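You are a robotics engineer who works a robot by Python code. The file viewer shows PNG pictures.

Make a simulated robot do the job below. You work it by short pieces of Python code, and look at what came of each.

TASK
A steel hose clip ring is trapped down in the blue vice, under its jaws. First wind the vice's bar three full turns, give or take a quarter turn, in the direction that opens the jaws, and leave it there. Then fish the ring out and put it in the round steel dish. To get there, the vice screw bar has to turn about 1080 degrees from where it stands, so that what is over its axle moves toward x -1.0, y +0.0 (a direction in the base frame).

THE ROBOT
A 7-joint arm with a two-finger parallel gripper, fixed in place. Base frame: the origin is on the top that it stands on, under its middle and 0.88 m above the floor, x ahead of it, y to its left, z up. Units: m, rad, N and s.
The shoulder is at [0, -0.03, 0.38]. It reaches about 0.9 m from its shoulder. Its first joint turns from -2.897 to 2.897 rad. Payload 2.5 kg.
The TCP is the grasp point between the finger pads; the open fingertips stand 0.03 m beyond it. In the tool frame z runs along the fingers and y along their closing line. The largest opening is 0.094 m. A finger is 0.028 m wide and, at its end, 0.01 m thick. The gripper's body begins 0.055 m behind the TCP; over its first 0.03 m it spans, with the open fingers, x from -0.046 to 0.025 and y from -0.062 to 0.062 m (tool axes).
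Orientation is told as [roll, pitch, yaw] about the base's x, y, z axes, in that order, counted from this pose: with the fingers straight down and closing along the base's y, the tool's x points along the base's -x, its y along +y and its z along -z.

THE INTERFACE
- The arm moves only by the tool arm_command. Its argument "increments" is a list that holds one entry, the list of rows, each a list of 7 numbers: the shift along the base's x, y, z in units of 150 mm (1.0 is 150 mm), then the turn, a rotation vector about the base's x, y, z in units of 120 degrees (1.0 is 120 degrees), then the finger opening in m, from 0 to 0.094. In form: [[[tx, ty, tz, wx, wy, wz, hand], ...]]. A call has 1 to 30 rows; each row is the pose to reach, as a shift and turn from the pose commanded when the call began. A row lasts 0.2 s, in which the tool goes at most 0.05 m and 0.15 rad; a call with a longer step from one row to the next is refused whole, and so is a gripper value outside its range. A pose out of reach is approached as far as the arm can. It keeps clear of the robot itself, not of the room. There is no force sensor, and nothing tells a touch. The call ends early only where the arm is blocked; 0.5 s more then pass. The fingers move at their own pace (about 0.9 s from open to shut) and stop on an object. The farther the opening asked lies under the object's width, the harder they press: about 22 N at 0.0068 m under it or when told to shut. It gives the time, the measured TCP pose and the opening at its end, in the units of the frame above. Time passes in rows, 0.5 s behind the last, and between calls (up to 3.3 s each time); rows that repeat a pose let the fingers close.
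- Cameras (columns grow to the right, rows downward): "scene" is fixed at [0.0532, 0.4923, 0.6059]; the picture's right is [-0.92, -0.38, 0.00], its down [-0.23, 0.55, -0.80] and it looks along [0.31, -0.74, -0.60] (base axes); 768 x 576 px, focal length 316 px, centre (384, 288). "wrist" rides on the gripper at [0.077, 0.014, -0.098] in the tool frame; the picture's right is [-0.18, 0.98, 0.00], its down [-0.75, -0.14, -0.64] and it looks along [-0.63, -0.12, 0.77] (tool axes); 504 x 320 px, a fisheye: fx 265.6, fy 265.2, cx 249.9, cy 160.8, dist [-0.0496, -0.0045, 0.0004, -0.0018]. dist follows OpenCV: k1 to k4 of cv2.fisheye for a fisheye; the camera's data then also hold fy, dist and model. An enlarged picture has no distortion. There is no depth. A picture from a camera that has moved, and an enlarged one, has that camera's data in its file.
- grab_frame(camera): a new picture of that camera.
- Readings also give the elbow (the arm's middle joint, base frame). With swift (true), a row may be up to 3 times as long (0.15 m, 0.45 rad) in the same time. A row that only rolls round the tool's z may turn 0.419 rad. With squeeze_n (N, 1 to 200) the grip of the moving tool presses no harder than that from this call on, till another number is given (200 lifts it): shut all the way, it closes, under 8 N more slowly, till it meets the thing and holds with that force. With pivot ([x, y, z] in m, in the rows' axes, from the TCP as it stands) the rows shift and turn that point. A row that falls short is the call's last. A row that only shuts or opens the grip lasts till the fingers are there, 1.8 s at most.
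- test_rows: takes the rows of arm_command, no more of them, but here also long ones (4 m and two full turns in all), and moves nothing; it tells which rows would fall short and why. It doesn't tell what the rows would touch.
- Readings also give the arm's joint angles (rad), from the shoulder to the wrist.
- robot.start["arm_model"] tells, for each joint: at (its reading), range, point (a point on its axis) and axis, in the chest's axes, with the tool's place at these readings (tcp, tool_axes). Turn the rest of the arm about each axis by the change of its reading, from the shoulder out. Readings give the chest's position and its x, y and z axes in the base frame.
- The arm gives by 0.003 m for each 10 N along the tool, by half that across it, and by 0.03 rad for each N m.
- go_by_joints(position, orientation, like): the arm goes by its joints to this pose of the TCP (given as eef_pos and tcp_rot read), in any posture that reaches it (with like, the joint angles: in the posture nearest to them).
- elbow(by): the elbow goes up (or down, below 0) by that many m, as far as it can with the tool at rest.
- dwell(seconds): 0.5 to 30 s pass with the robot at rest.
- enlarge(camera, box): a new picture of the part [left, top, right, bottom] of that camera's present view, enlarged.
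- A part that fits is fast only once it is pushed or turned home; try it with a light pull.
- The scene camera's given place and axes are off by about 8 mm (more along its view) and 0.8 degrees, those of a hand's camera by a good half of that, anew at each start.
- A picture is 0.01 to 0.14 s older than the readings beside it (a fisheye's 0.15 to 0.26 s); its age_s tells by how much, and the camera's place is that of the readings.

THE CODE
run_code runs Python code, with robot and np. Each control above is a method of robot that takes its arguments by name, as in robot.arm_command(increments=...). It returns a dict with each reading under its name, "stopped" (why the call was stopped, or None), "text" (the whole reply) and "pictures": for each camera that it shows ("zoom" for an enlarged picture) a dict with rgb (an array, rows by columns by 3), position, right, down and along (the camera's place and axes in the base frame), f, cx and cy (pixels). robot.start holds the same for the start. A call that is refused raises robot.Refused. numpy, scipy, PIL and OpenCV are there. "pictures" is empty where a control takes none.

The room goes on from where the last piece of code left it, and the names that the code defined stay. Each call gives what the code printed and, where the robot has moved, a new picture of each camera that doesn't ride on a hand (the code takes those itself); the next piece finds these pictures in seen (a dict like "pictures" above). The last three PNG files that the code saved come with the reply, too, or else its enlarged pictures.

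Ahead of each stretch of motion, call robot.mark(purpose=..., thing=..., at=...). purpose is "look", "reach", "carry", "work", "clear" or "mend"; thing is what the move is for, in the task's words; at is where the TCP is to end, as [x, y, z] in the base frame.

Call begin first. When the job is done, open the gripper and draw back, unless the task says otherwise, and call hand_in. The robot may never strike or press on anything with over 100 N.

Request:
begin()

```text
The code runs in /workdir/runs/start0.
clock: 0.0
eef_pos: [0.3952, 0.3139, 0.2951]
tcp_rot: [-0.001, 0.0, -0.001]
grip_width: 0.0943
joint angles: [-0.712, 0.604, 0.005, 1.59, -0.003, 0.948, 0.717]
elbow: [0.1815, 0.1286, 0.6606]
chest position: [-0.0001, 0.0002, 0.3798]
chest axes: [[1.0, 0.0, 0.0], [0.0, 1.0, 0.0], [0.0, 0.0, 1.0]]
at 0 s; pictures: scene
```

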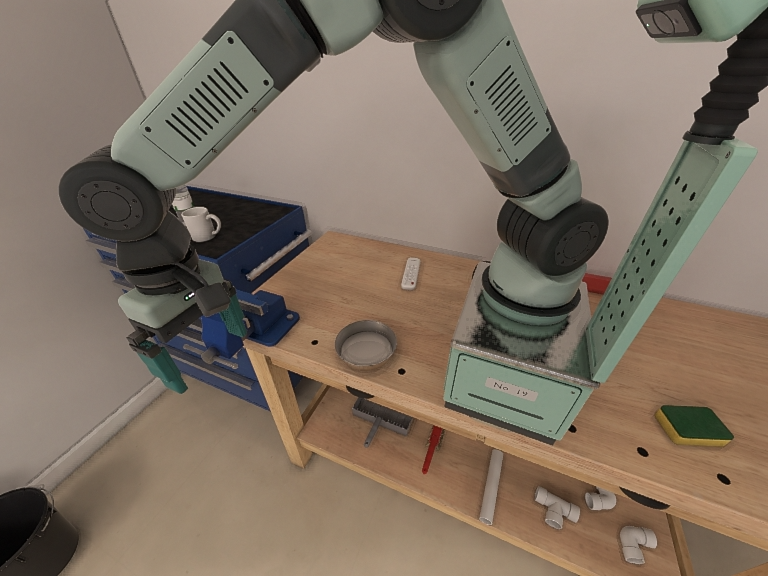

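```python
import json
print({k:(v if k not in('pictures',) else None) for k,v in robot.start.items()})
from PIL import Image
w=robot.grab_frame(camera="wrist")
p=w['pictures']['wrist']
print({k:v for k,v in p.items() if k!='rgb'})
Image.fromarray(p['rgb']).resize((1008,640),Image.LANCZOS).save('w0.png')
z=robot.enlarge(camera="scene",box=[170,260,330,380])
p=z['pictures']['zoom']
print({k:v for k,v in p.items() if k!='rgb'},p['rgb'].shape)
Image.fromarray(p['rgb']).save('z0.png')
print({k:v for k,v in robot.start['pictures']['scene'].items() if k!='rgb'})
```

```text
{'stopped': None, 'text': 'clock: 0.0\neef_pos: [0.3952, 0.3139, 0.2951]\ntcp_rot: [-0.001, 0.0, -0.001]\ngrip_width: 0.0943\njoint angles: [-0.712, 0.604, 0.005, 1.59, -0.003, 0.948, 0.717]\nelbow: [0.1815, 0.1286, 0.6606]\nchest position: [-0.0001, 0.0002, 0.3798]\nchest axes: [[1.0, 0.0, 0.0], [0.0, 1.0, 0.0], [0.0, 0.0, 1.0]]', 'clock': 0.0, 'eef_pos': [0.3952, 0.3139, 0.2951], 'tcp_rot': [-0.001, 0.0, -0.001], 'grip_width': 0.0943, 'joint angles': [-0.712, 0.604, 0.005, 1.59, -0.003, 0.948, 0.717], 'elbow': [0.1815, 0.1286, 0.6606], 'chest position': [-0.0001, 0.0002, 0.3798], 'chest axes': [[1.0, 0.0, 0.0], [0.0, 1.0, 0.0], [0.0, 0.0, 1.0]], 'pictures': None, 'arm_model': {'at': [-0.71157, 0.60441, 0.00471, 1.58965, -0.00332, 0.94771, 0.71733], 'range': [[-2.86234, 2.86234], [-1.46608, 2.05949], [-2.56563, 2.56563], [0.03491, 2.56563], [-2.86234, 2.86234], [-2.00713, 2.00713], [-3.00197, 3.00197]], 'point': [[0.0, -0.03, -0.11], [0.0, -0.03, 0.0], [0.0472, 0.0107, 0.0903], [0.1805, 0.1259, 0.2798], [0.2605, 0.1955, 0.2494], [0.3954, 0.3132, 0.1207], [0.3954, 0.3132, 0.0507]], 'axis': [[0.0, 0.0, -1.0], [-0.653, 0.7574, 0.0], [0.4304, 0.3711, 0.8228], [-0.6559, 0.7548, 0.0027], [0.6119, 0.5338, -0.5836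], [-0.6574, 0.7535, 0.0], [0.0, -0.0001, -1.0]], 'slides': [False, False, False, False, False, False, False], 'tcp': [0.3954, 0.3132, -0.0843], 'tool_axes': [[-1.0, 0.0, 0.0], [0.0, 1.0, -0.0001], [0.0, -0.0001, -1.0]]}}
{'position': array([0.3199, 0.3278, 0.3934]), 'right': array([ 0.1859,  0.9826, -0.001 ]), 'down': array([ 0.7536, -0.142 ,  0.6418]), 'along': array([ 0.6304, -0.12  , -0.7669]), 'f': 265.6, 'cx': 249.9, 'cy': 160.8, 'fy': 265.2, 'dist': array([-0.0496, -0.0045,  0.0004, -0.0018]), 'model': 'fisheye', 'age_s': 0.17}
{'position': array([0.0532, 0.4923, 0.6059]), 'right': array([-0.9245, -0.3812,  0.    ]), 'down': array([-0.2283,  0.5539, -0.8007]), 'along': array([ 0.3052, -0.7402, -0.5991]), 'f': 1516.8, 'cx': 1027.2, 'cy': 134.4, 'age_s': 0.082} (576, 768, 3)
{'position': array([0.0532, 0.4923, 0.6059]), 'right': array([-0.9245, -0.3812,  0.    ]), 'down': array([-0.2283,  0.5539, -0.8007]), 'along': array([ 0.3052, -0.7402, -0.5991]), 'f': 316.0, 'cx': 384.0, 'cy': 288.0, 'age_s': 0.082}
at 0 s; pictures: w0.png, z0.png
```

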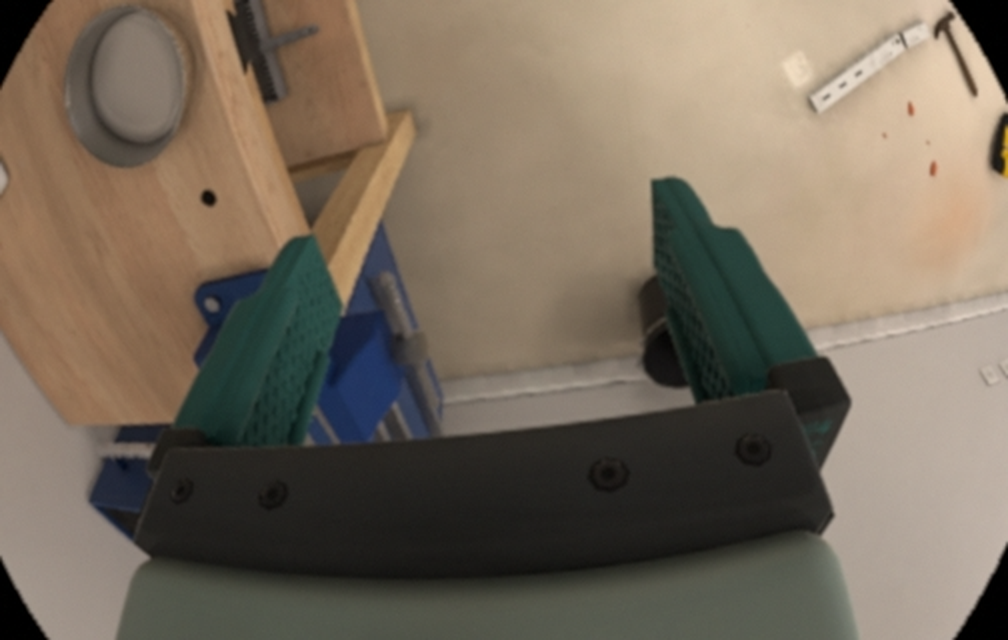

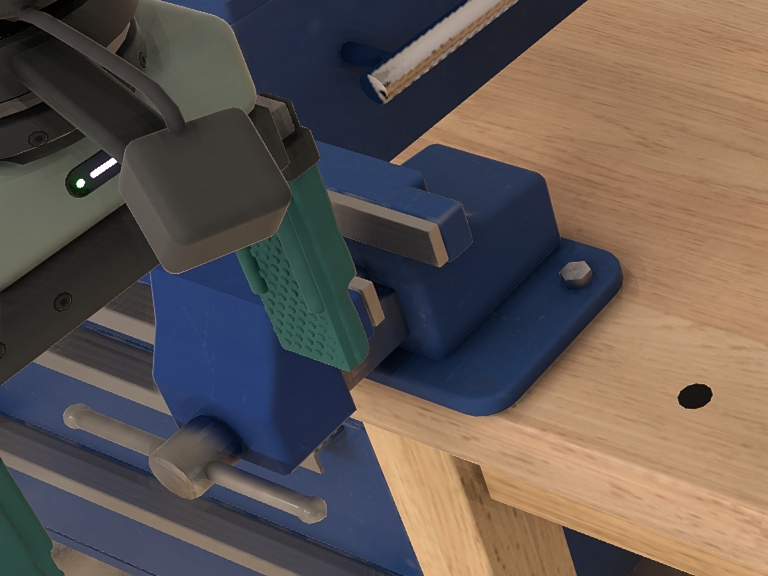

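```python
import cv2
from scipy.spatial.transform import Rotation as R
def ray(p,u,v):
    if p.get('model')=='fisheye':
        K=np.array([[p['f'],0,p['cx']],[0,p['fy'],p['cy']],[0,0,1.]])
        xy=cv2.fisheye.undistortPoints(np.array([[[u,v]]],float),K,np.array(p['dist'],float))[0,0]
    else: xy=((u-p['cx'])/p['f'],(v-p['cy'])/p['f'])
    d=np.array(p['along'])+xy[0]*np.array(p['right'])+xy[1]*np.array(p['down'])
    return np.array(p['position']),d/np.linalg.norm(d)
def proj(p,X):
    X=np.atleast_2d(X)-np.array(p['position'])
    c=np.stack([X@p['right'],X@p['down'],X@p['along']],1)
    if p.get('model')=='fisheye':
        r=np.hypot(c[:,0],c[:,1]);th=np.arctan2(r,c[:,2]);k=p['dist']
        td=th*(1+k[0]*th**2+k[1]*th**4+k[2]*th**6+k[3]*th**8)
        return np.stack([p['cx']+p['f']*td*c[:,0]/r,p['cy']+p['fy']*td*c[:,1]/r],1)
    return np.stack([p['cx']+p['f']*c[:,0]/c[:,2],p['cy']+p['f']*c[:,1]/c[:,2]],1)
def tri(*rs):
    A=np.zeros((3,3));b=np.zeros(3)
    for o,d in rs:
        M=np.eye(3)-np.outer(d,d);A+=M;b+=M@o
    X=np.linalg.solve(A,b)
    return X,[float(np.linalg.norm(np.cross(X-o,d))) for o,d in rs]
def onplane(r,ax,val):
    o,d=r;return o+d*(val-o[ax])/d[ax]
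np.set_printoptions(precision=4,suppress=True)
def zoom(cam,box,name):
    p=robot.enlarge(camera=cam,box=box)['pictures']['zoom']
    Image.fromarray(p['rgb']).save(name);return p
Z0=z['pictures']['zoom'];W0=w['pictures']['wrist'];S0=robot.start['pictures']['scene']
ZW=zoom('wrist',[80,110,250,237],'zw.png')
print({k:v for k,v in ZW.items() if k!='rgb'},ZW['rgb'].shape)
ZS=zoom('scene',[175,325,255,385],'zs.png')
ZD=zoom('scene',[300,300,428,396],'zd.png')
```

```text
{'position': array([0.3199, 0.3278, 0.3934]), 'right': array([ 0.1859,  0.9826, -0.001 ]), 'down': array([ 0.7536, -0.142 ,  0.6418]), 'along': array([ 0.6304, -0.12  , -0.7669]), 'f': 628.8, 'cx': 503.5, 'cy': 212.4, 'age_s': 0.17} (504, 504, 3)
at 0 s; pictures: zw.png, zs.png, zd.png
```

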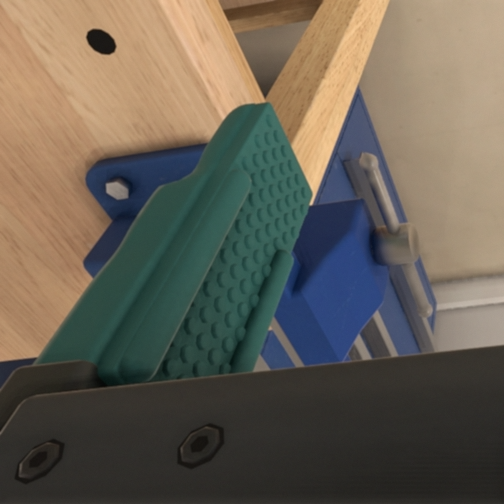

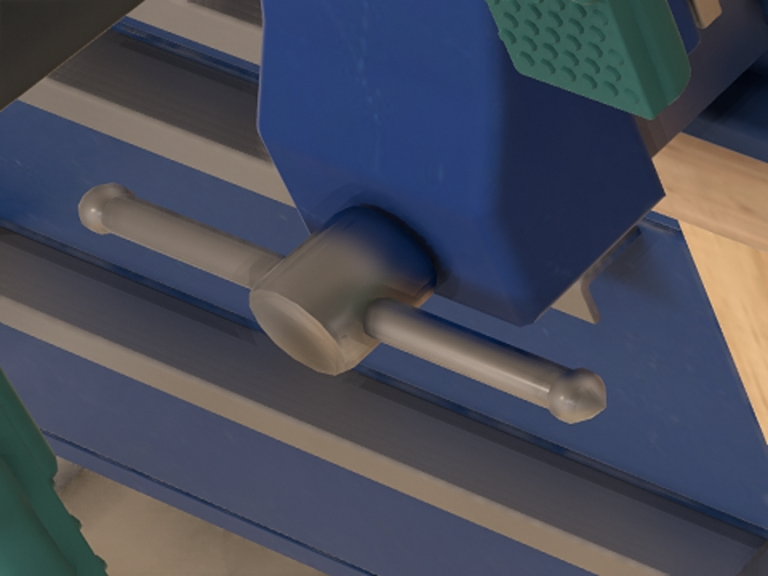

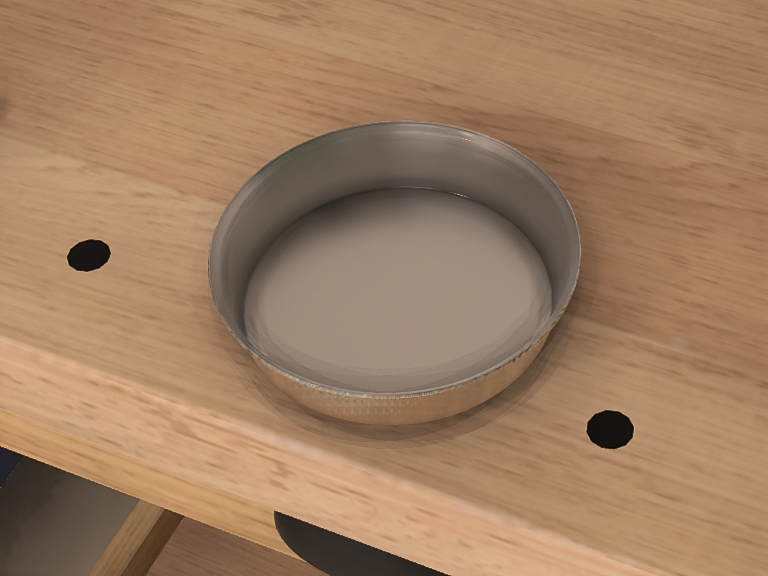

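```python
print('hole',tri(ray(ZD,89,255),ray(ZW,101,41)), onplane(ray(ZD,89,255),2,0), onplane(ray(ZW,101,41),2,0))
print('bolt',tri(ray(Z0,576,272),ray(ZW,117,188)))
print('near end',tri(ray(ZS,577,395),ray(ZW,368,162)))
print('far end',tri(ray(ZS,106,208),ray(ZW,425,309)))
print('hub face',tri(ray(ZS,295,332),ray(ZW,413,243)))
print('hole2',onplane(ray(ZD,610,429),2,0))
for uv in [(0,335),(400,475),(650,570)]: print(onplane(ray(ZD,*uv),2,0))
for zz in (0,0.02,0.03,0.04): print(zz,[onplane(ray(ZD,*uv),2,zz) for uv in [(209,268),(580,255),(400,122),(395,396)]])
```

```text
hole (array([ 0.4581,  0.007 , -0.0317]), [4.044749176321501e-05, 4.044749176320362e-05]) [0.438 0.031 0.   ] [0.4478 0.0309 0.    ]
bolt (array([ 0.5697, -0.0404, -0.0134]), [0.0008973695084611396, 0.0008973695084612265])
near end (array([0.5714, 0.1737, 0.0035]), [0.0017959910315718279, 0.0017959910315718225])
far end (array([0.7133, 0.182 , 0.0247]), [0.0038670212439423316, 0.0038670212439422076])
hub face (array([ 0.6617,  0.1817, -0.0032]), [0.003298764361075327, 0.0032987643610753485])
hole2 [0.1976 0.0325 0.    ]
[0.4477 0.0837 0.    ]
[0.2649 0.0839 0.    ]
[0.1623 0.0871 0.    ]
0 [array([0.3861, 0.0179, 0.    ]), array([ 0.2412, -0.0501,  0.    ]), array([ 0.3491, -0.0972,  0.    ]), array([0.2829, 0.05  , 0.    ])]
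0.02 [array([0.3752, 0.0335, 0.02  ]), array([ 0.235 , -0.0322,  0.02  ]), array([ 0.3393, -0.0778,  0.02  ]), array([0.2753, 0.0646, 0.02  ])]
0.03 [array([0.3697, 0.0414, 0.03  ]), array([ 0.2319, -0.0232,  0.03  ]), array([ 0.3344, -0.068 ,  0.03  ]), array([0.2715, 0.0719, 0.03  ])]
0.04 [array([0.3642, 0.0492, 0.04  ]), array([ 0.2288, -0.0143,  0.04  ]), array([ 0.3295, -0.0583,  0.04  ]), array([0.2677, 0.0792, 0.04  ])]
at 0 s; pictures: none, as the robot has not moved
```

```python
ZH=zoom('scene',[90,230,290,410],'zh.png')
ZF=zoom('wrist',[290,70,450,230],'zf.png')
AM=robot.start['arm_model']
q0=np.array(AM['at']);PT=np.array(AM['point'])+np.array([0,0,0.3798]);AX=np.array(AM['axis']);AX/=np.linalg.norm(AX,axis=1)[:,None]
RNG=np.array(AM['range']);T0=np.array(AM['tcp'])+np.array([0,0,0.3798]);R0=np.array(AM['tool_axes']).T
def fk(q,full=False):
    Rm=np.eye(3);t=np.zeros(3);pts=[];axs=[]
    for i in range(7):
        pts.append(Rm@PT[i]+t);axs.append(Rm@AX[i])
        Ri=R.from_rotvec(AX[i]*(q[i]-q0[i])).as_matrix()
        t=t+Rm@(PT[i]-Ri@PT[i]);Rm=Rm@Ri
    if full: return Rm@T0+t,Rm@R0,np.array(pts),np.array(axs)
    return Rm@T0+t,Rm@R0
for q4 in (0.035,0.1,0.2,0.3,0.4,0.5,0.6,0.8):
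    q=q0.copy();q[3]=q4;p,_,pts,_=fk(q,True);print(q4,np.linalg.norm(pts[5]-pts[1]))
```

```text
0.035 0.6912980172078416
0.1 0.6929620274238122
0.2 0.6940976232879025
0.3 0.6935044530229425
0.4 0.6911840149798676
0.5 0.6871421711176278
0.6 0.6813891340778209
0.8 0.6648119407256637
at 0 s; pictures: zh.png, zf.png
```

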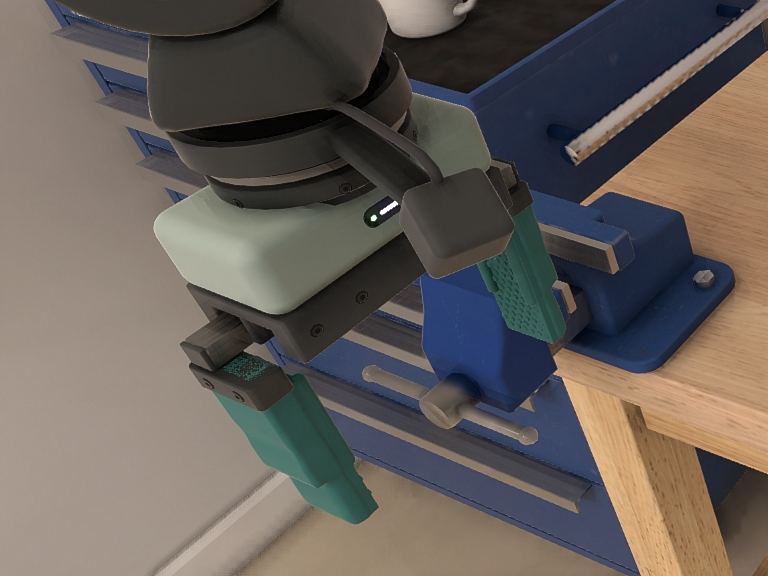

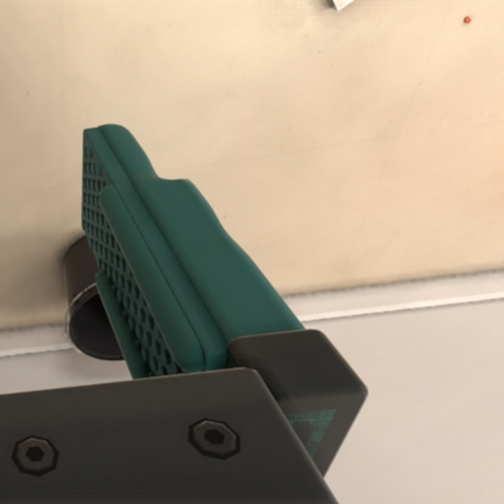

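```python
RD=np.diag([-1.,1,-1])
def Rtool(rpy): return R.from_euler('xyz',rpy).as_matrix()@RD
P0=np.array(robot.start['eef_pos']);Rt0=Rtool(robot.start['tcp_rot'])
def tool_ray(r,P,Rt): return Rt.T@(r[0]-P),Rt.T@r[1]
for uv in [(84,129),(105,124),(125,128),(158,178),(190,181),(218,226),(303,329),(320,331),(367,392),(190,370),(232,342),(100,195)]:
    print(uv,onplane(tool_ray(ray(ZF,*uv),P0,Rt0),0,0.0135))
from PIL import ImageDraw
def overlay(p,pts,name,lines=None,scale=1):
    im=Image.fromarray(p['rgb']).resize((p['rgb'].shape[1]*scale,p['rgb'].shape[0]*scale),Image.LANCZOS);d=ImageDraw.Draw(im)
    if pts is not None:
        for u,v in proj(p,pts)*scale: d.ellipse([u-2,v-2,u+2,v+2],fill=(255,0,0))
    for L in (lines or []):
        d.line([tuple(x) for x in proj(p,np.array(L))*scale],fill=(255,255,0))
    im.save(name)
def boxlines(lo,hi,P=np.zeros(3),Rt=np.eye(3)):
    import itertools
    c=[np.array(x) for x in itertools.product(*zip(lo,hi))];L=[]
    for i in range(8):
        for j in range(i):
            if np.sum(c[i]!=c[j])==1: L.append([P+Rt@c[i],P+Rt@c[j]])
    return L
L=boxlines([-.046,-.062,-.085],[.025,.062,-.055],P0,Rt0)+boxlines([-.014,.047,-.055],[.014,.057,.03],P0,Rt0)+boxlines([-.014,-.057,-.055],[.014,-.047,.03],P0,Rt0)
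overlay(ZH,np.array([P0,P0+Rt0@[.077,.014,-.098],P0+Rt0@[0,0,-.205]]),'o.png',L)
```

```text
(84, 129) [0.0135 0.0426 0.0259]
(105, 124) [0.0135 0.0476 0.0266]
(125, 128) [0.0135 0.0512 0.0229]
(158, 178) [ 0.0135  0.0509 -0.0004]
(190, 181) [ 0.0135  0.056  -0.0033]
(218, 226) [ 0.0135  0.055  -0.0186]
(303, 329) [ 0.0135  0.0559 -0.044 ]
(320, 331) [ 0.0135  0.0577 -0.0447]
(367, 392) [ 0.0135  0.0575 -0.0552]
(190, 370) [ 0.0135  0.0394 -0.0487]
(232, 342) [ 0.0135  0.0464 -0.0447]
(100, 195) [ 0.0135  0.039  -0.0032]
at 0 s; pictures: o.png
```

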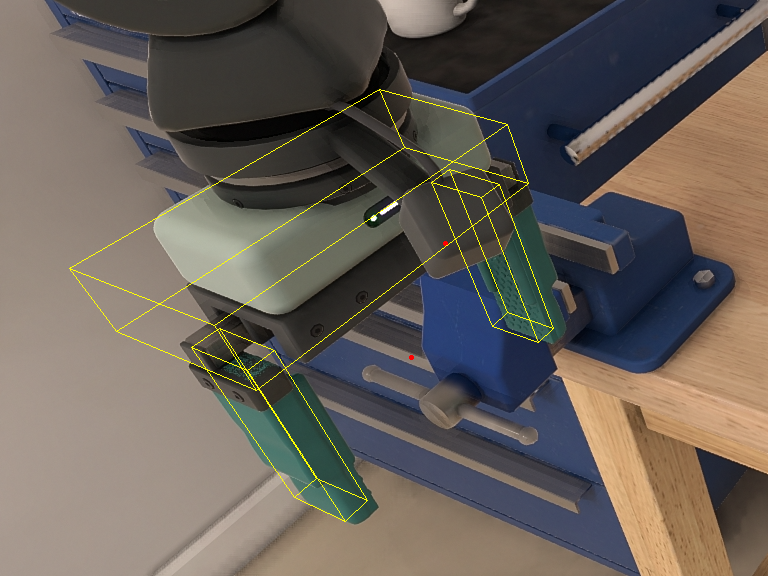

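```python
from scipy.optimize import least_squares
def ik(P,Rt,qi,wq=0.003):
    def f(q):
        p,r=fk(q);return np.r_[(p-P)*10,R.from_matrix(r@Rt.T).as_rotvec(),wq*(q-qi)]
    s=least_squares(f,np.clip(qi,RNG[:,0]+1e-3,RNG[:,1]-1e-3),bounds=(RNG[:,0],RNG[:,1]));p,r=fk(s.x)
    return s.x,np.linalg.norm(p-P)
SH=PT[1]
def wd(P,Rt): return np.linalg.norm(P-0.205*Rt[:,2]-SH)
def orient(alpha,az,roll=0):
    # alpha: tilt from -y ; az: in-plane pointing direction (deg below +x)
    a=np.radians(alpha);b=np.radians(az);u=np.array([np.cos(b),0,-np.sin(b)]);Y=np.array([0,1.,0])
    d=np.sin(a)*u-np.cos(a)*Y;x=np.cos(a)*u+np.sin(a)*Y
    return np.stack([x,np.cross(d,x),d],1)@R.from_euler('z',roll,degrees=True).as_matrix()
for zz in (0.02,0.03,0.04):
    print(zz,'scene',onplane(ray(ZS,577,395),2,zz),onplane(ray(ZS,106,208),2,zz),'wrist',onplane(ray(ZW,368,162),2,zz),onplane(ray(ZW,425,309),2,zz))
CMD=[P0.copy(),Rtool([0,0,0])]
def rows_for(poses,base=None):
    P,Rt=base or CMD
    return [list(map(float,np.r_[(p-P)/0.15,R.from_matrix(r@Rt.T).as_rotvec()/np.radians(120),g])) for p,r,g in poses]
def seg(P1,R1,g1,P2,R2,g2,n,ease=True):
    rv=R.from_matrix(R2@R1.T).as_rotvec();out=[]
    for i in range(1,n+1):
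        s=i/n
        if ease: s=0.5*s+0.5*(0.5-0.5*np.cos(np.pi*s))
        out.append((P1+(P2-P1)*s,R.from_rotvec(rv*s).as_matrix()@R1,g1+(g2-g1)*s))
    return out
Rpre=orient(45,35);Ppre=np.array([0.58,0.26,0.09])
print(np.degrees(np.linalg.norm(R.from_matrix(Rpre@CMD[1].T).as_rotvec())))
q=q0.copy()
for p,r,g in seg(CMD[0],CMD[1],0,Ppre,Rpre,0,8,False):
    q,e=ik(p,r,q);print(p,round(wd(p,r),3),q.round(2),round(e,4),'cam',p+r@[.077,.014,-.098],r@[-.63,-.12,.77])
```

```text
0.02 scene [0.5562 0.1809 0.02  ] [0.7129 0.18   0.02  ] wrist [0.5618 0.1816 0.02  ] [0.7239 0.18   0.02  ]
0.03 scene [0.5476 0.1863 0.03  ] [0.7017 0.1853 0.03  ] wrist [0.5553 0.1855 0.03  ] [0.7131 0.184  0.03  ]
0.04 scene [0.5391 0.1916 0.04  ] [0.6904 0.1907 0.04  ] wrist [0.5488 0.1894 0.04  ] [0.7023 0.1879 0.04  ]
125.93195832035029
[0.4183 0.3072 0.2695] 0.519 [-0.81  0.62 -0.13  1.67 -0.05  0.73  0.96] 0.0 cam [0.3308 0.3374 0.3541] [ 0.7095 -0.2528 -0.661 ]
[0.4414 0.3004 0.2438] 0.508 [-0.97  0.68 -0.33  1.72 -0.08  0.54  1.24] 0.0 cam [0.3495 0.3488 0.3141] [ 0.7396 -0.3997 -0.5454]
[0.4645 0.2937 0.2182] 0.506 [-1.14  0.81 -0.55  1.73 -0.06  0.41  1.51] 0.0 cam [0.3746 0.3607 0.2743] [ 0.718  -0.5497 -0.4319]
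[0.4876 0.287  0.1925] 0.516 [-1.27  1.   -0.75  1.69  0.02  0.35  1.77] 0.0 cam [0.4059 0.3718 0.2356] [ 0.6463 -0.6915 -0.3291]
[0.5107 0.2802 0.1669] 0.538 [-1.34  1.21 -0.91  1.58  0.11  0.4   2.04] 0.0 cam [0.443  0.3807 0.1992] [ 0.5299 -0.8146 -0.2446]
[0.5338 0.2735 0.1413] 0.573 [-1.35  1.43 -1.03  1.42  0.18  0.54  2.32] 0.0 cam [0.4846 0.3862 0.1658] [ 0.3774 -0.9097 -0.1848]
[0.5569 0.2667 0.1156] 0.616 [-1.29  1.63 -1.14  1.17  0.21  0.77  2.61] 0.0 cam [0.5294 0.3874 0.1359] [ 0.2005 -0.9696 -0.1542]
[0.58 0.26 0.09] 0.667 [-1.12  1.78 -1.23  0.78  0.2   1.1   2.92] 0.0 cam [0.5759 0.3837 0.11  ] [ 0.0123 -0.9899 -0.1551]
at 0 s; pictures: none, as the robot has not moved
```

```python
print('face',onplane(ray(ZS,295,332),2,0.03))
print('bar entry near',onplane(ray(ZS,372,318),2,0.03))
def cyl(c0,c1,r,n=24):
    a=np.array(c1,float)-c0;a/=np.linalg.norm(a);u=np.cross(a,[0.3,0.2,0.9]);u/=np.linalg.norm(u);v=np.cross(a,u)
    t=np.linspace(0,2*np.pi,n+1);ring=r*(np.outer(np.cos(t),u)+np.outer(np.sin(t),v))
    return [ring+c0,ring+c1]
H=np.array([0.6245,0.1858,0.03])
L=cyl(H+[0,0.012,0],H+[0,-0.018,0],0.014)+cyl(H+[-0.077,0,0],H+[0.077,0,0],0.0055)+boxlines(H+[-0.035,-0.07,-0.02],H+[0.035,-0.018,0.03])
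overlay(ZS,None,'o.png',L)
overlay(Z0,None,'o2.png',L)
```

```text
face [0.6251 0.1974 0.03  ]
bar entry near [0.6112 0.1869 0.03  ]
at 0 s; pictures: o.png, o2.png
```

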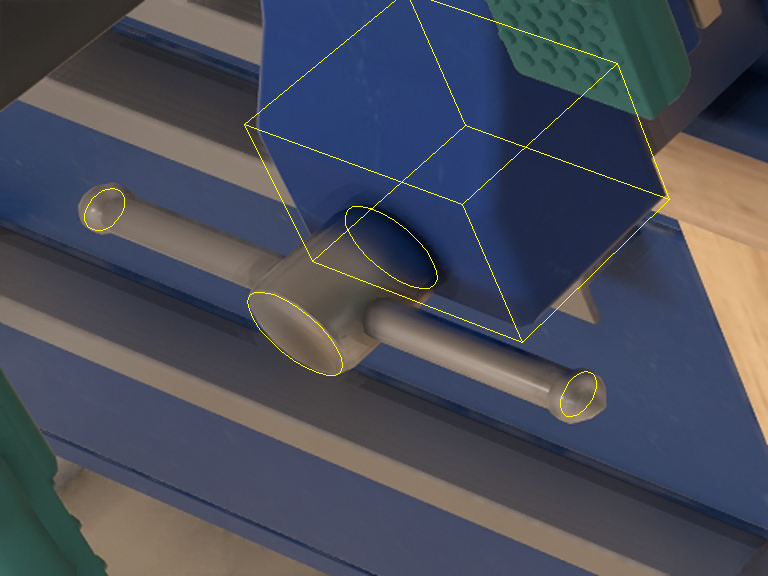

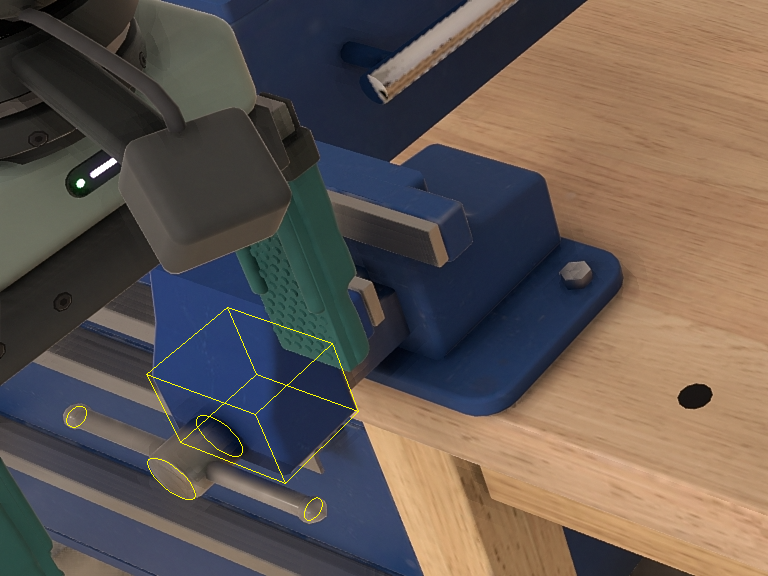

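```python
H=np.array([0.627,0.185,0.03])
RW=orient(56,30,180)
CORN=np.array([0.014,0,0.03])
def tcp_of(c,Rt=None):
    Rt=RW if Rt is None else Rt
    return np.array(c)-Rt@CORN
print(RW,np.degrees(np.linalg.norm(R.from_matrix(RW@CMD[1].T).as_rotvec())))
Plook=tcp_of([0.545,0.215,0.115])
path1=seg(CMD[0],CMD[1],0.094,Plook,RW,0.0,17)
q=q0.copy()
for p,r,g in path1[1::3]:
    q,e=ik(p,r,q);print(p,round(wd(p,r),3),q.round(2),round(e,4),'cam',p+r@[.077,.014,-.098])
for th in range(50,270,25):
    for dy in (-0.01,0.04):
        p=tcp_of(H+[0.055*np.cos(np.radians(th)),dy,0.055*np.sin(np.radians(th))]);q,e=ik(p,RW,q);print(th,dy,round(wd(p,RW),3),q.round(2),round(e,4))
print(robot.test_rows(increments=[rows_for(path1)])['text'])
tp=[(Plook,RW,0)]+[(tcp_of(H+[0.055*np.cos(np.radians(th)),dy,0.055*np.sin(np.radians(th))]),RW,0) for th,dy in [(150,-.01),(200,-.01),(255,-.01),(255,0.04),(58,0.045),(58,0.0)]]
print(robot.test_rows(increments=[rows_for(tp)])['text'])
```

```text
[[-0.4843 -0.5     0.718 ]
 [-0.829  -0.     -0.5592]
 [ 0.2796 -0.866  -0.4145]] 92.90057580231662
[0.4054 0.3086 0.2821] 0.546 [-0.74  0.65 -0.02  1.55 -0.09  0.97  0.69] 0.0 cam [0.3246 0.3246 0.3767]
[0.4285 0.2965 0.2528] 0.559 [-0.81  0.76 -0.08  1.49 -0.27  1.01  0.63] 0.0 cam [0.339  0.3147 0.3388]
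[0.4576 0.2813 0.2158] 0.568 [-0.89  0.89 -0.17  1.44 -0.48  1.01  0.57] 0.0 cam [0.3579 0.2974 0.2901]
[0.4877 0.2656 0.1776] 0.571 [-0.98  1.03 -0.28  1.43 -0.71  0.96  0.53] 0.0 cam [0.3794 0.2743 0.2403]
[0.5133 0.2522 0.1451] 0.571 [-1.04  1.17 -0.38  1.43 -0.91  0.89  0.54] 0.0 cam [0.4003 0.2511 0.1995]
[0.5302 0.2434 0.1235] 0.572 [-1.09  1.28 -0.46  1.43 -1.05  0.84  0.58] 0.0 cam [0.4156 0.2343 0.1735]
50 -0.01 0.646 [-0.81  1.5  -0.44  0.97 -1.03  0.84  0.37] 0.0
50 0.04 0.674 [-0.8   1.59 -0.37  0.7  -0.97  1.    0.22] 0.0
75 -0.01 0.626 [-0.87  1.44 -0.46  1.11 -1.05  0.81  0.44] 0.0
75 0.04 0.655 [-0.86  1.5  -0.4   0.89 -0.98  0.95  0.31] 0.0
100 -0.01 0.608 [-0.92  1.4  -0.48  1.23 -1.06  0.78  0.51] 0.0
100 0.04 0.638 [-0.92  1.45 -0.41  1.03 -1.    0.92  0.39] 0.0
125 -0.01 0.595 [-0.97  1.4  -0.49  1.3  -1.08  0.77  0.58] 0.0
125 0.04 0.625 [-0.96  1.44 -0.42  1.12 -1.01  0.9   0.46] 0.0
150 -0.01 0.59 [-1.    1.42 -0.5   1.33 -1.08  0.76  0.64] 0.0
150 0.04 0.62 [-0.99  1.46 -0.43  1.15 -1.01  0.89  0.51] 0.0
175 -0.01 0.594 [-1.01  1.47 -0.49  1.31 -1.07  0.76  0.67] 0.0
175 0.04 0.624 [-1.    1.51 -0.42  1.12 -1.01  0.9   0.54] 0.0
200 -0.01 0.606 [-0.99  1.53 -0.48  1.23 -1.06  0.78  0.66] 0.0
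200 0.04 0.636 [-0.98  1.57 -0.41  1.04 -1.    0.91  0.53] 0.0
225 -0.01 0.624 [-0.94  1.6  -0.47  1.12 -1.05  0.8   0.63] 0.0
225 0.04 0.654 [-0.93  1.65 -0.4   0.9  -0.99  0.94  0.49] 0.0
250 -0.01 0.644 [-0.89  1.66 -0.45  0.98 -1.03  0.84  0.56] 0.0
250 0.04 0.673 [-0.87  1.74 -0.39  0.72 -0.97  0.99  0.4 ] 0.0
every row is in reach
every row is in reach
at 0 s; pictures: scene
```

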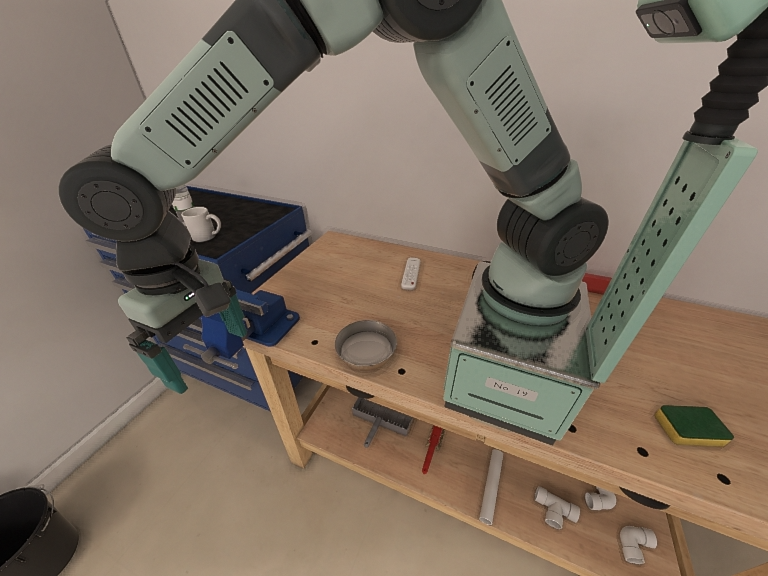

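```python
LOG=[]
def run(poses,**kw):
    global last
    r=robot.arm_command(increments=[rows_for(poses)],**kw);last=r
    CMD[0],CMD[1]=poses[-1][0].copy(),poses[-1][1].copy()
    Pm=np.array(r['eef_pos']);Rm=Rtool(r['tcp_rot'])
    print('t',r['clock'],'stopped',r['stopped'],'pos',Pm,'err',Pm-CMD[0],'rot err',R.from_matrix(Rm@CMD[1].T).as_rotvec(),'grip',r['grip_width'],'q',r['joint angles'])
    return r
def wrist(name):
    r=robot.grab_frame(camera='wrist');p=r['pictures']['wrist']
    Image.fromarray(p['rgb']).resize((1008,640),Image.LANCZOS).save(name);return p
robot.mark(purpose='reach',thing="vice's bar",at=[float(x) for x in Plook])
path1=seg(CMD[0],CMD[1],0.094,Plook,RW,0.0,15)
path1=[(p,r,0.0 if i>=4 else 0.094) for i,(p,r,g) in enumerate(path1)]
r=run(path1);print(r['text'])
W1=wrist('w1.png')
ZS1=zoom('scene',[170,260,330,380],'zs1.png')
```

```text
t 3.4 stopped None pos [0.5294 0.2429 0.1247] err [-0.0008 -0.0005  0.0012] rot err [-0.0013 -0.001   0.0013] grip 0.0 q [-1.084, 1.271, -0.461, 1.433, -1.054, 0.841, 0.585]
clock: 3.4
eef_pos: [0.5294, 0.2429, 0.1247]
tcp_rot: [-1.126, 0.284, 1.043]
grip_width: 0.0
joint angles: [-1.084, 1.271, -0.461, 1.433, -1.054, 0.841, 0.585]
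elbow: [0.1821, 0.2809, 0.4566]
joints allow a turn about the tool's z of: [3.665, -3.665]
chest position: [-0.0001, 0.0002, 0.3798]
chest axes: [[1.0, 0.0, 0.0], [0.0, 1.0, 0.0], [0.0, 0.0, 1.0]]
at 3 s; pictures: scene, w1.png, zs1.png
```

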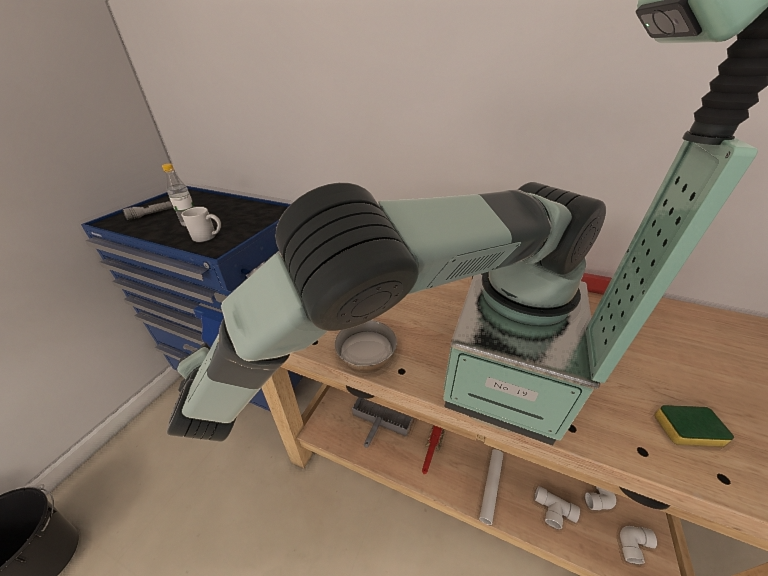

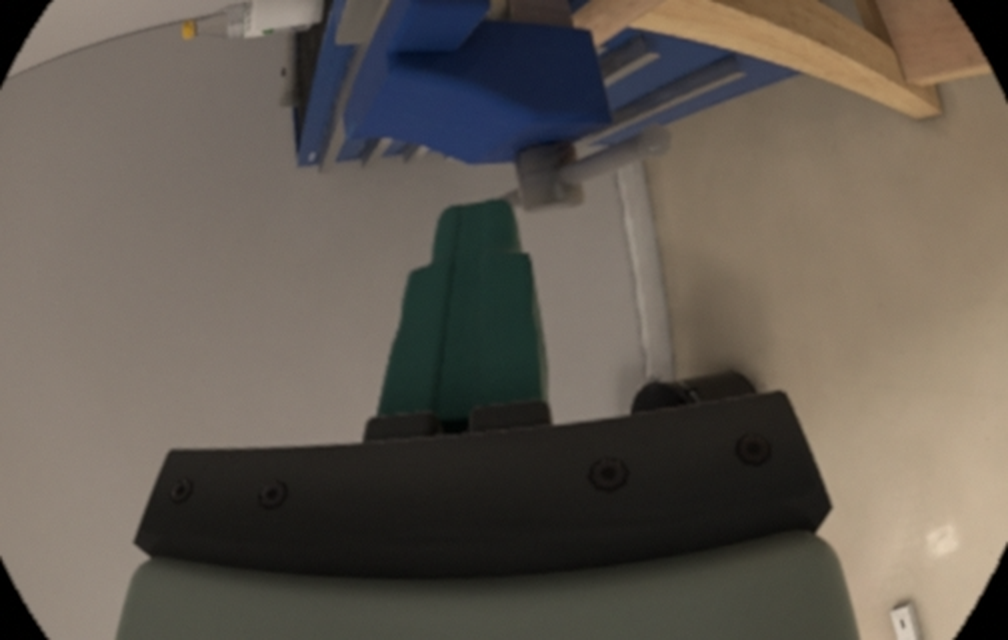

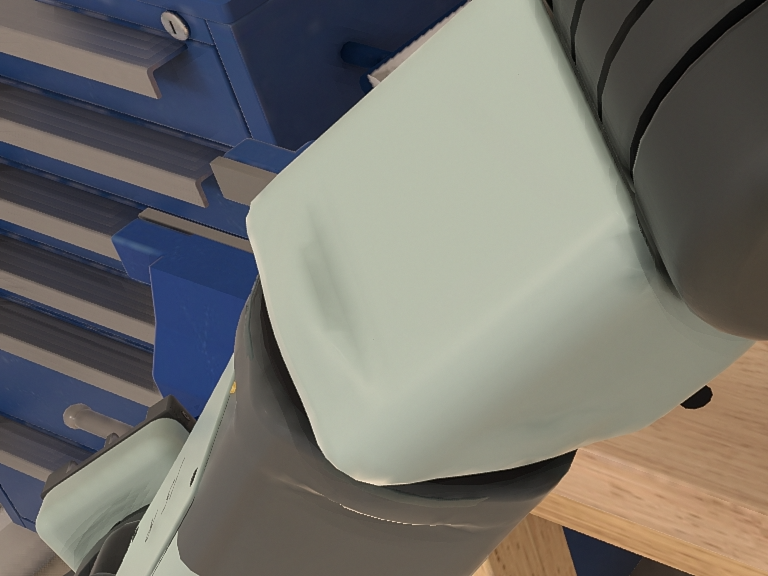

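```python
ZW1=zoom('wrist',[205,20,345,160],'zw1.png')
def vice_lines(H,ang=0):
    a=np.radians(ang);u=np.array([np.cos(a),0,np.sin(a)])
    return cyl(H+[0,0.012,0],H+[0,-0.018,0],0.014)+cyl(H-0.077*u,H+0.077*u,0.0075)+[[H-0.085*u,H+0.085*u]]+boxlines(H+[-0.033,-0.07,-0.016],H+[0.033,-0.018,0.03])
def meas(r=None):
    r=r or last;return np.array(r['eef_pos']),Rtool(r['tcp_rot'])
Pm,Rm=meas();M1=(Pm,Rm)
overlay(ZW1,None,'o.png',vice_lines(H)+boxlines([-.014,-.01,0],[.014,.01,.03],Pm,Rm),scale=2)
```

```text
at 3 s; pictures: zw1.png, o.png
```

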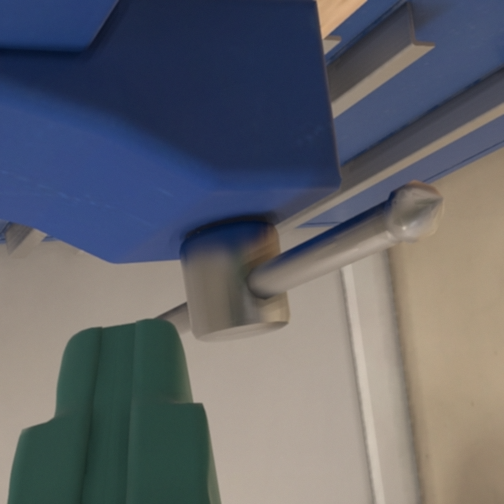

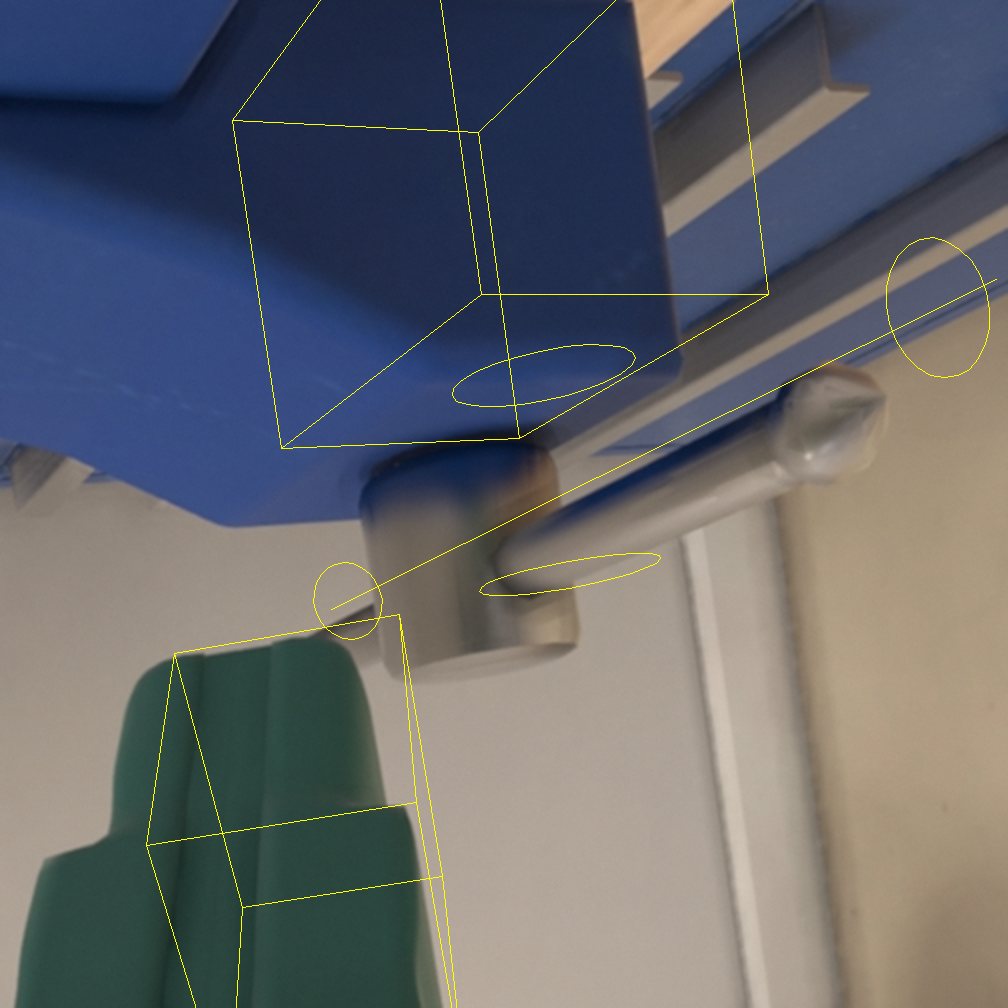

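```python
M0=(P0,Rt0)
def corr(p,x,M=None):
    # x: 6 params (shift m, rotvec) in tool frame (wrist) or base frame (scene)
    B=M[1] if M is not None else np.eye(3)
    dR=R.from_rotvec(B@x[3:6]).as_matrix();o=dict(p)
    o['position']=np.array(p['position'])+B@x[:3]
    for k in('right','down','along'):o[k]=dR@np.array(p[k])
    return o
names=dict(w=np.zeros(6),s=np.zeros(6),H=np.array([0.62,0.193,0.035]),L=[0.077],ang=[0.],face=[0.012],hole=[0.443,0.031],bolt=[0.55,-0.01,0.018],xt=[0.013],step=[0.0135,0.016,0.0],jaw=[-0.033,-0.018,-0.016])
keys=list(names);sizes=[len(names[k]) for k in keys]
def unpack(v):
    o={};i=0
    for k,n in zip(keys,sizes):o[k]=v[i:i+n];i+=n
    return o
def resid(v,verbose=False):
    a=unpack(v);res=[]
    def ob(p,M,X,uv,sig,tag=''):
        c=corr(p,a['w'] if M is not None else a['s'],M);e=(proj(c,X)[0]-uv);res.extend(e/sig)
        if verbose:print(tag,e.round(1))
    H=a['H'];u=np.array([np.cos(a['ang'][0]),0,np.sin(a['ang'][0])])*a['L'][0];F=H+[0,a['face'][0],0]
    ob(ZS,None,H-u,(577,395),2,'sn');ob(ZS,None,H+u,(106,208),2,'sf');ob(ZS,None,F,(295,332),2,'sface')
    ob(ZW,M0,H-u,(368,162),1,'wn');ob(ZW,M0,H+u,(425,309),1.5,'wf');ob(ZW,M0,F,(414,243),2,'wface')
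    ob(ZW1,M1,H-u,(415,211),2,'w1n');ob(ZW1,M1,F,(241,330),1.5,'w1face')
    J=H+a['jaw'];ob(ZS,None,J,(530,324),5,'sj');ob(ZW1,M1,J,(340,188),3,'w1j');ob(ZW,M0,J,(364,199),2,'wj')
    h=np.r_[a['hole'],0];ob(ZD,None,h,(89,255),1.5,'sh');ob(ZW,M0,h,(101,41),1,'wh')
    ob(Z0,None,a['bolt'],(576,271),2,'sb');ob(ZW,M0,a['bolt'],(117,188),1.5,'wb')
    xt=a['xt'][0];T=lambda M,x:M[0]+M[1]@np.array(x)
    ob(ZW1,M1,T(M1,[xt,0,.03]),(119,324),2,'tipc');ob(ZF,M0,T(M0,[xt,.047,.03]),(83,128),2,'tipR');ob(ZW,M0,T(M0,[xt,-.047,.03]),(270,102),2,'tipL');ob(ZW,M0,T(M0,[-xt,-.047,.03]),(312,195),3,'tipL2')
    s=a['step'];ob(ZW1,M1,T(M1,s),(203,404),2,'st');ob(ZW1,M1,T(M1,s*[1,-1,1]),(22,431),2,'st');ob(ZF,M0,T(M0,s+[0,.047,0]),(190,181),2,'st');ob(ZW,M0,T(M0,s*[1,-1,1]-[0,.047,0]),(161,186),2,'st')
    ob(ZH,None,T(M0,[xt,.055,.03]),(355,524),5,'sfingerR');ob(Z0,None,T(M0,[xt,-.047,.03]),(352,371),3,'sfingerL');ob(Z0,None,T(M0,[-xt,-.047,.03]),(283,347),3,'sfingerL2')
    res.extend(a['w'][:3]/0.003);res.extend(a['w'][3:]/0.005);res.extend(a['s'][:3]/0.006);res.extend(a['s'][3:]/0.009)
    res.append((xt-0.0135)/0.001);res.append(a['ang'][0]/0.2)
    return np.array(res)
v0=np.concatenate([np.array(names[k],float) for k in keys])
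s=least_squares(resid,v0,x_scale=0.01);A=unpack(s.x);resid(s.x,True)
sd=unpack(np.sqrt(np.diag(np.linalg.inv(s.jac.T@s.jac))))
for k in keys:print(k,A[k],'+-',sd[k])
```

```text
sn [ 0.4 -1.6]
sf [-0.2 -0.2]
sface [0.2 0.6]
wn [-0.1  0.7]
wf [0.  0.5]
wface [ 0.2 -1.5]
w1n [1.4 1.4]
w1face [-0.1 -0.3]
sj [-4.   0.3]
w1j [-0.5 -1. ]
wj [-0.4 -1.6]
sh [-0.   0.4]
wh [-0.2  0.2]
sb [-0.1  1. ]
wb [-0.5  0.5]
tipc [-0.3  3.5]
tipR [ 1.2 -2.7]
tipL [ 1.3 -2.9]
tipL2 [ 3.2 -3.4]
st [-0.7  3. ]
st [-1.8  3.1]
st [-0.9 -6. ]
st [ 1.3 -1.9]
sfingerR [ 8.9 -2. ]
sfingerL [-1.7  0.7]
sfingerL2 [-0.4  1. ]
w [-0.0003  0.0041  0.0032  0.0038 -0.0028 -0.0076] +- [0.0006 0.0004 0.0008 0.0028 0.0028 0.0022]
s [ 0.0069 -0.0046 -0.0072  0.005  -0.0113  0.0058] +- [0.0027 0.0021 0.0022 0.0034 0.0028 0.0038]
H [0.6217 0.1966 0.0459] +- [0.0028 0.0007 0.0021]
L [0.0748] +- [0.0011]
ang [0.007] +- [0.0106]
face [0.0115] +- [0.0004]
hole [0.451  0.0357] +- [0.0012 0.0013]
bolt [ 0.5505 -0.0023  0.0243] +- [0.0056 0.0069 0.0076]
xt [0.0135] +- [0.0004]
step [0.0139 0.0134 0.001 ] +- [0.0006 0.0003 0.0009]
jaw [-0.0398 -0.0164 -0.0098] +- [0.0036 0.0016 0.0034]
at 3 s; pictures: none, as the robot has not moved
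```

```python
H=A['H'].copy()
BOX=[([-.014,-.0098,0],[.014,.0098,.03]),([-.014,-.0145,-.045],[.014,.0145,0.0]),([-.016,-.02,-.056],[.016,.02,-.045]),([-.046,-.062,-.085],[.025,.062,-.055]),([-.046,-.062,-.13],[.046,.062,-.085]),([.055,-.012,-.135],[.11,.04,-.08])]
def dbox(X,P,Rt):
    Y=(X-P)@Rt
    return np.array([np.linalg.norm(np.maximum(np.maximum(np.array(lo)-Y,Y-np.array(hi)),0),axis=1) for lo,hi in BOX])
ss=np.linspace(-0.075,0.075,151);rr=np.where(np.abs(ss)>0.0745,0.0075,0.0055)
def dbar(P,Rt,H,ang,arg=False):
    u=np.array([np.cos(np.radians(ang)),0,np.sin(np.radians(ang))]);d=dbox(H+np.outer(ss,u),P,Rt)-rr
    if arg: i,j=np.unravel_index(d.argmin(),d.shape);return d.min(),i,ss[j]
    return d.min()
tt=np.linspace(0,2*np.pi,24)
HUBP=np.array([[r_*np.cos(t),y,r_*np.sin(t)] for t in tt for y in(-.018,-.005,.012) for r_ in (0,.014)])
JAWP=np.array([[x,y,z] for x in np.linspace(-.04,.04,17) for y in(-.0165,-.04,-.06) for z in np.linspace(-.015,.06,16)])
def cpos(th,r,dy,H): return H+[r*np.cos(np.radians(th)),dy,r*np.sin(np.radians(th))]
RW=CMD[1].copy()
for r_ in (0.05,0.055):
  for th in list(range(55,260,20))+[250,255]:
    P=tcp_of(cpos(th,r_,-0.009,H));a=th+60
    while dbar(P,RW,H,a)>0 and a>th-10:a-=0.5
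    print(r_,th,'bar',a,dbar(P,RW,H,a+1,True)[1:],'hub',dbox(H+HUBP,P,RW).min().round(4),'jaw',dbox(H+JAWP,P,RW).min().round(4),'wd',wd(P,RW).round(3),wd(P+[0,.05,0],RW).round(3))
```

```text
0.05 55 bar 85.5 (np.int64(0), np.float64(0.04300000000000001)) hub 0.0246 jaw 0.0075 wd 0.639 0.669
0.05 75 bar 104.0 (np.int64(0), np.float64(0.05)) hub 0.0245 jaw 0.0076 wd 0.625 0.655
0.05 95 bar 120.5 (np.int64(0), np.float64(0.05600000000000001)) hub 0.02 jaw 0.0075 wd 0.611 0.642
0.05 115 bar 136.5 (np.int64(0), np.float64(0.06000000000000001)) hub 0.0178 jaw 0.0075 wd 0.6 0.632
0.05 135 bar 153.0 (np.int64(0), np.float64(0.04200000000000001)) hub 0.019 jaw 0.0075 wd 0.593 0.625
0.05 155 bar 175.0 (np.int64(0), np.float64(0.04400000000000001)) hub 0.0204 jaw 0.0075 wd 0.592 0.623
0.05 175 bar 195.0 (np.int64(0), np.float64(0.048)) hub 0.0179 jaw 0.0092 wd 0.595 0.626
0.05 195 bar 213.5 (np.int64(0), np.float64(0.052000000000000005)) hub 0.0184 jaw 0.0083 wd 0.603 0.634
0.05 215 bar 231.0 (np.int64(0), np.float64(0.05600000000000001)) hub 0.0221 jaw 0.0092 wd 0.615 0.645
0.05 235 bar 251.5 (np.int64(0), np.float64(0.04000000000000001)) hub 0.0261 jaw 0.0185 wd 0.629 0.658
0.05 255 bar 274.5 (np.int64(0), np.float64(0.04400000000000001)) hub 0.0209 jaw 0.0244 wd 0.643 0.672
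0.05 250 bar 269.0 (np.int64(0), np.float64(0.04300000000000001)) hub 0.0227 jaw 0.0233 wd 0.639 0.669
0.05 255 bar 274.5 (np.int64(0), np.float64(0.04400000000000001)) hub 0.0209 jaw 0.0244 wd 0.643 0.672
0.055 55 bar 82.0 (np.int64(0), np.float64(0.047)) hub 0.029 jaw 0.0075 wd 0.64 0.669
0.055 75 bar 101.5 (np.int64(0), np.float64(0.05500000000000001)) hub 0.0293 jaw 0.0075 wd 0.624 0.654
0.055 95 bar 118.5 (np.int64(0), np.float64(0.06100000000000001)) hub 0.0249 jaw 0.0075 wd 0.609 0.64
0.055 115 bar 134.5 (np.int64(0), np.float64(0.06500000000000002)) hub 0.0227 jaw 0.0075 wd 0.597 0.629
0.055 135 bar 151.0 (np.int64(0), np.float64(0.047)) hub 0.0239 jaw 0.0075 wd 0.59 0.622
0.055 155 bar 173.0 (np.int64(0), np.float64(0.049)) hub 0.0253 jaw 0.0091 wd 0.588 0.62
0.055 175 bar 193.0 (np.int64(0), np.float64(0.053000000000000005)) hub 0.0228 jaw 0.0125 wd 0.591 0.623
0.055 195 bar 212.0 (np.int64(0), np.float64(0.05700000000000001)) hub 0.0234 jaw 0.0112 wd 0.6 0.631
0.055 215 bar 230.0 (np.int64(0), np.float64(0.06100000000000001)) hub 0.0269 jaw 0.011 wd 0.613 0.644
0.055 235 bar 250.0 (np.int64(0), np.float64(0.045)) hub 0.031 jaw 0.0218 wd 0.628 0.658
0.055 255 bar 272.5 (np.int64(0), np.float64(0.048)) hub 0.0253 jaw 0.0276 wd 0.644 0.673
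0.055 250 bar 267.0 (np.int64(0), np.float64(0.047)) hub 0.0273 jaw 0.027 wd 0.64 0.67
0.055 255 bar 272.5 (np.int64(0), np.float64(0.048)) hub 0.0253 jaw 0.0276 wd 0.644 0.673
at 3 s; pictures: none, as the robot has not moved
```

```python
from scipy.interpolate import CubicSpline
RC=0.052;PEN=-0.009
def bez(pts,n):
    from math import comb
    pts=np.array(pts);m=len(pts)-1;t=np.linspace(0,1,n)[:,None]
    return sum(comb(m,i)*t**i*(1-t)**(m-i)*pts[i] for i in range(m+1))
def resample(C,n,prof=None):
    d=np.r_[0,np.cumsum(np.linalg.norm(np.diff(C,axis=0),axis=1))]
    s=np.linspace(0,1,n+1)[1:] if prof is None else np.cumsum(prof)/np.sum(prof)
    return np.stack([np.interp(s*d[-1],d,C[:,k]) for k in range(3)],1)
c0=CMD[0]+RW@CORN
e=cpos(146,RC,PEN,H);tg=np.array([-np.sin(np.radians(146)),0,np.cos(np.radians(146))])
C=bez([c0,c0+[0.025,-0.012,-0.008],e-0.012*tg+[0,0,0.0],e],60)
app=resample(C,4,[0.8,1.2,1.1,0.9])
arc=[cpos(th,RC,PEN,H) for th in (157,168,180,193,207,221,234,244,251)]
for c in app: print(c,dbar(tcp_of(c),RW,H,180).round(4),dbox(H+JAWP,tcp_of(c),RW).min().round(4))
poses=[(tcp_of(c),RW,0.0) for c in list(app)+arc]
robot.mark(purpose='reach',thing="vice's bar",at=[float(x) for x in poses[3][0]])
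robot.mark(purpose='work',thing="vice's bar",at=[float(x) for x in poses[-1][0]])
r=run(poses)
M2=meas();W2=wrist('w2.png');ZW2=zoom('wrist',[60,0,300,200],'zw2.png')
overlay(corr(ZW2,A['w'],M2),None,'o.png',vice_lines(H,269),scale=2)
ZS2=zoom('scene',[150,270,310,390],'zs2.png')
```

```text
[0.5556 0.2094 0.1105] 0.0501 0.0384
[0.5693 0.2004 0.1006] 0.0394 0.0218
[0.5784 0.1921 0.088 ] 0.0249 0.012
[0.5786 0.1876 0.075 ] 0.0111 0.0075
t 6.5 stopped None pos [0.5886 0.2171 0.0069] err [-0.0014  0.0011  0.0016] rot err [-0.0001 -0.0029  0.0036] grip 0.0 q [-0.909, 1.611, -0.443, 1.021, -1.038, 0.848, 0.552]
at 6 s; pictures: scene, zw2.png, o.png, zs2.png
```

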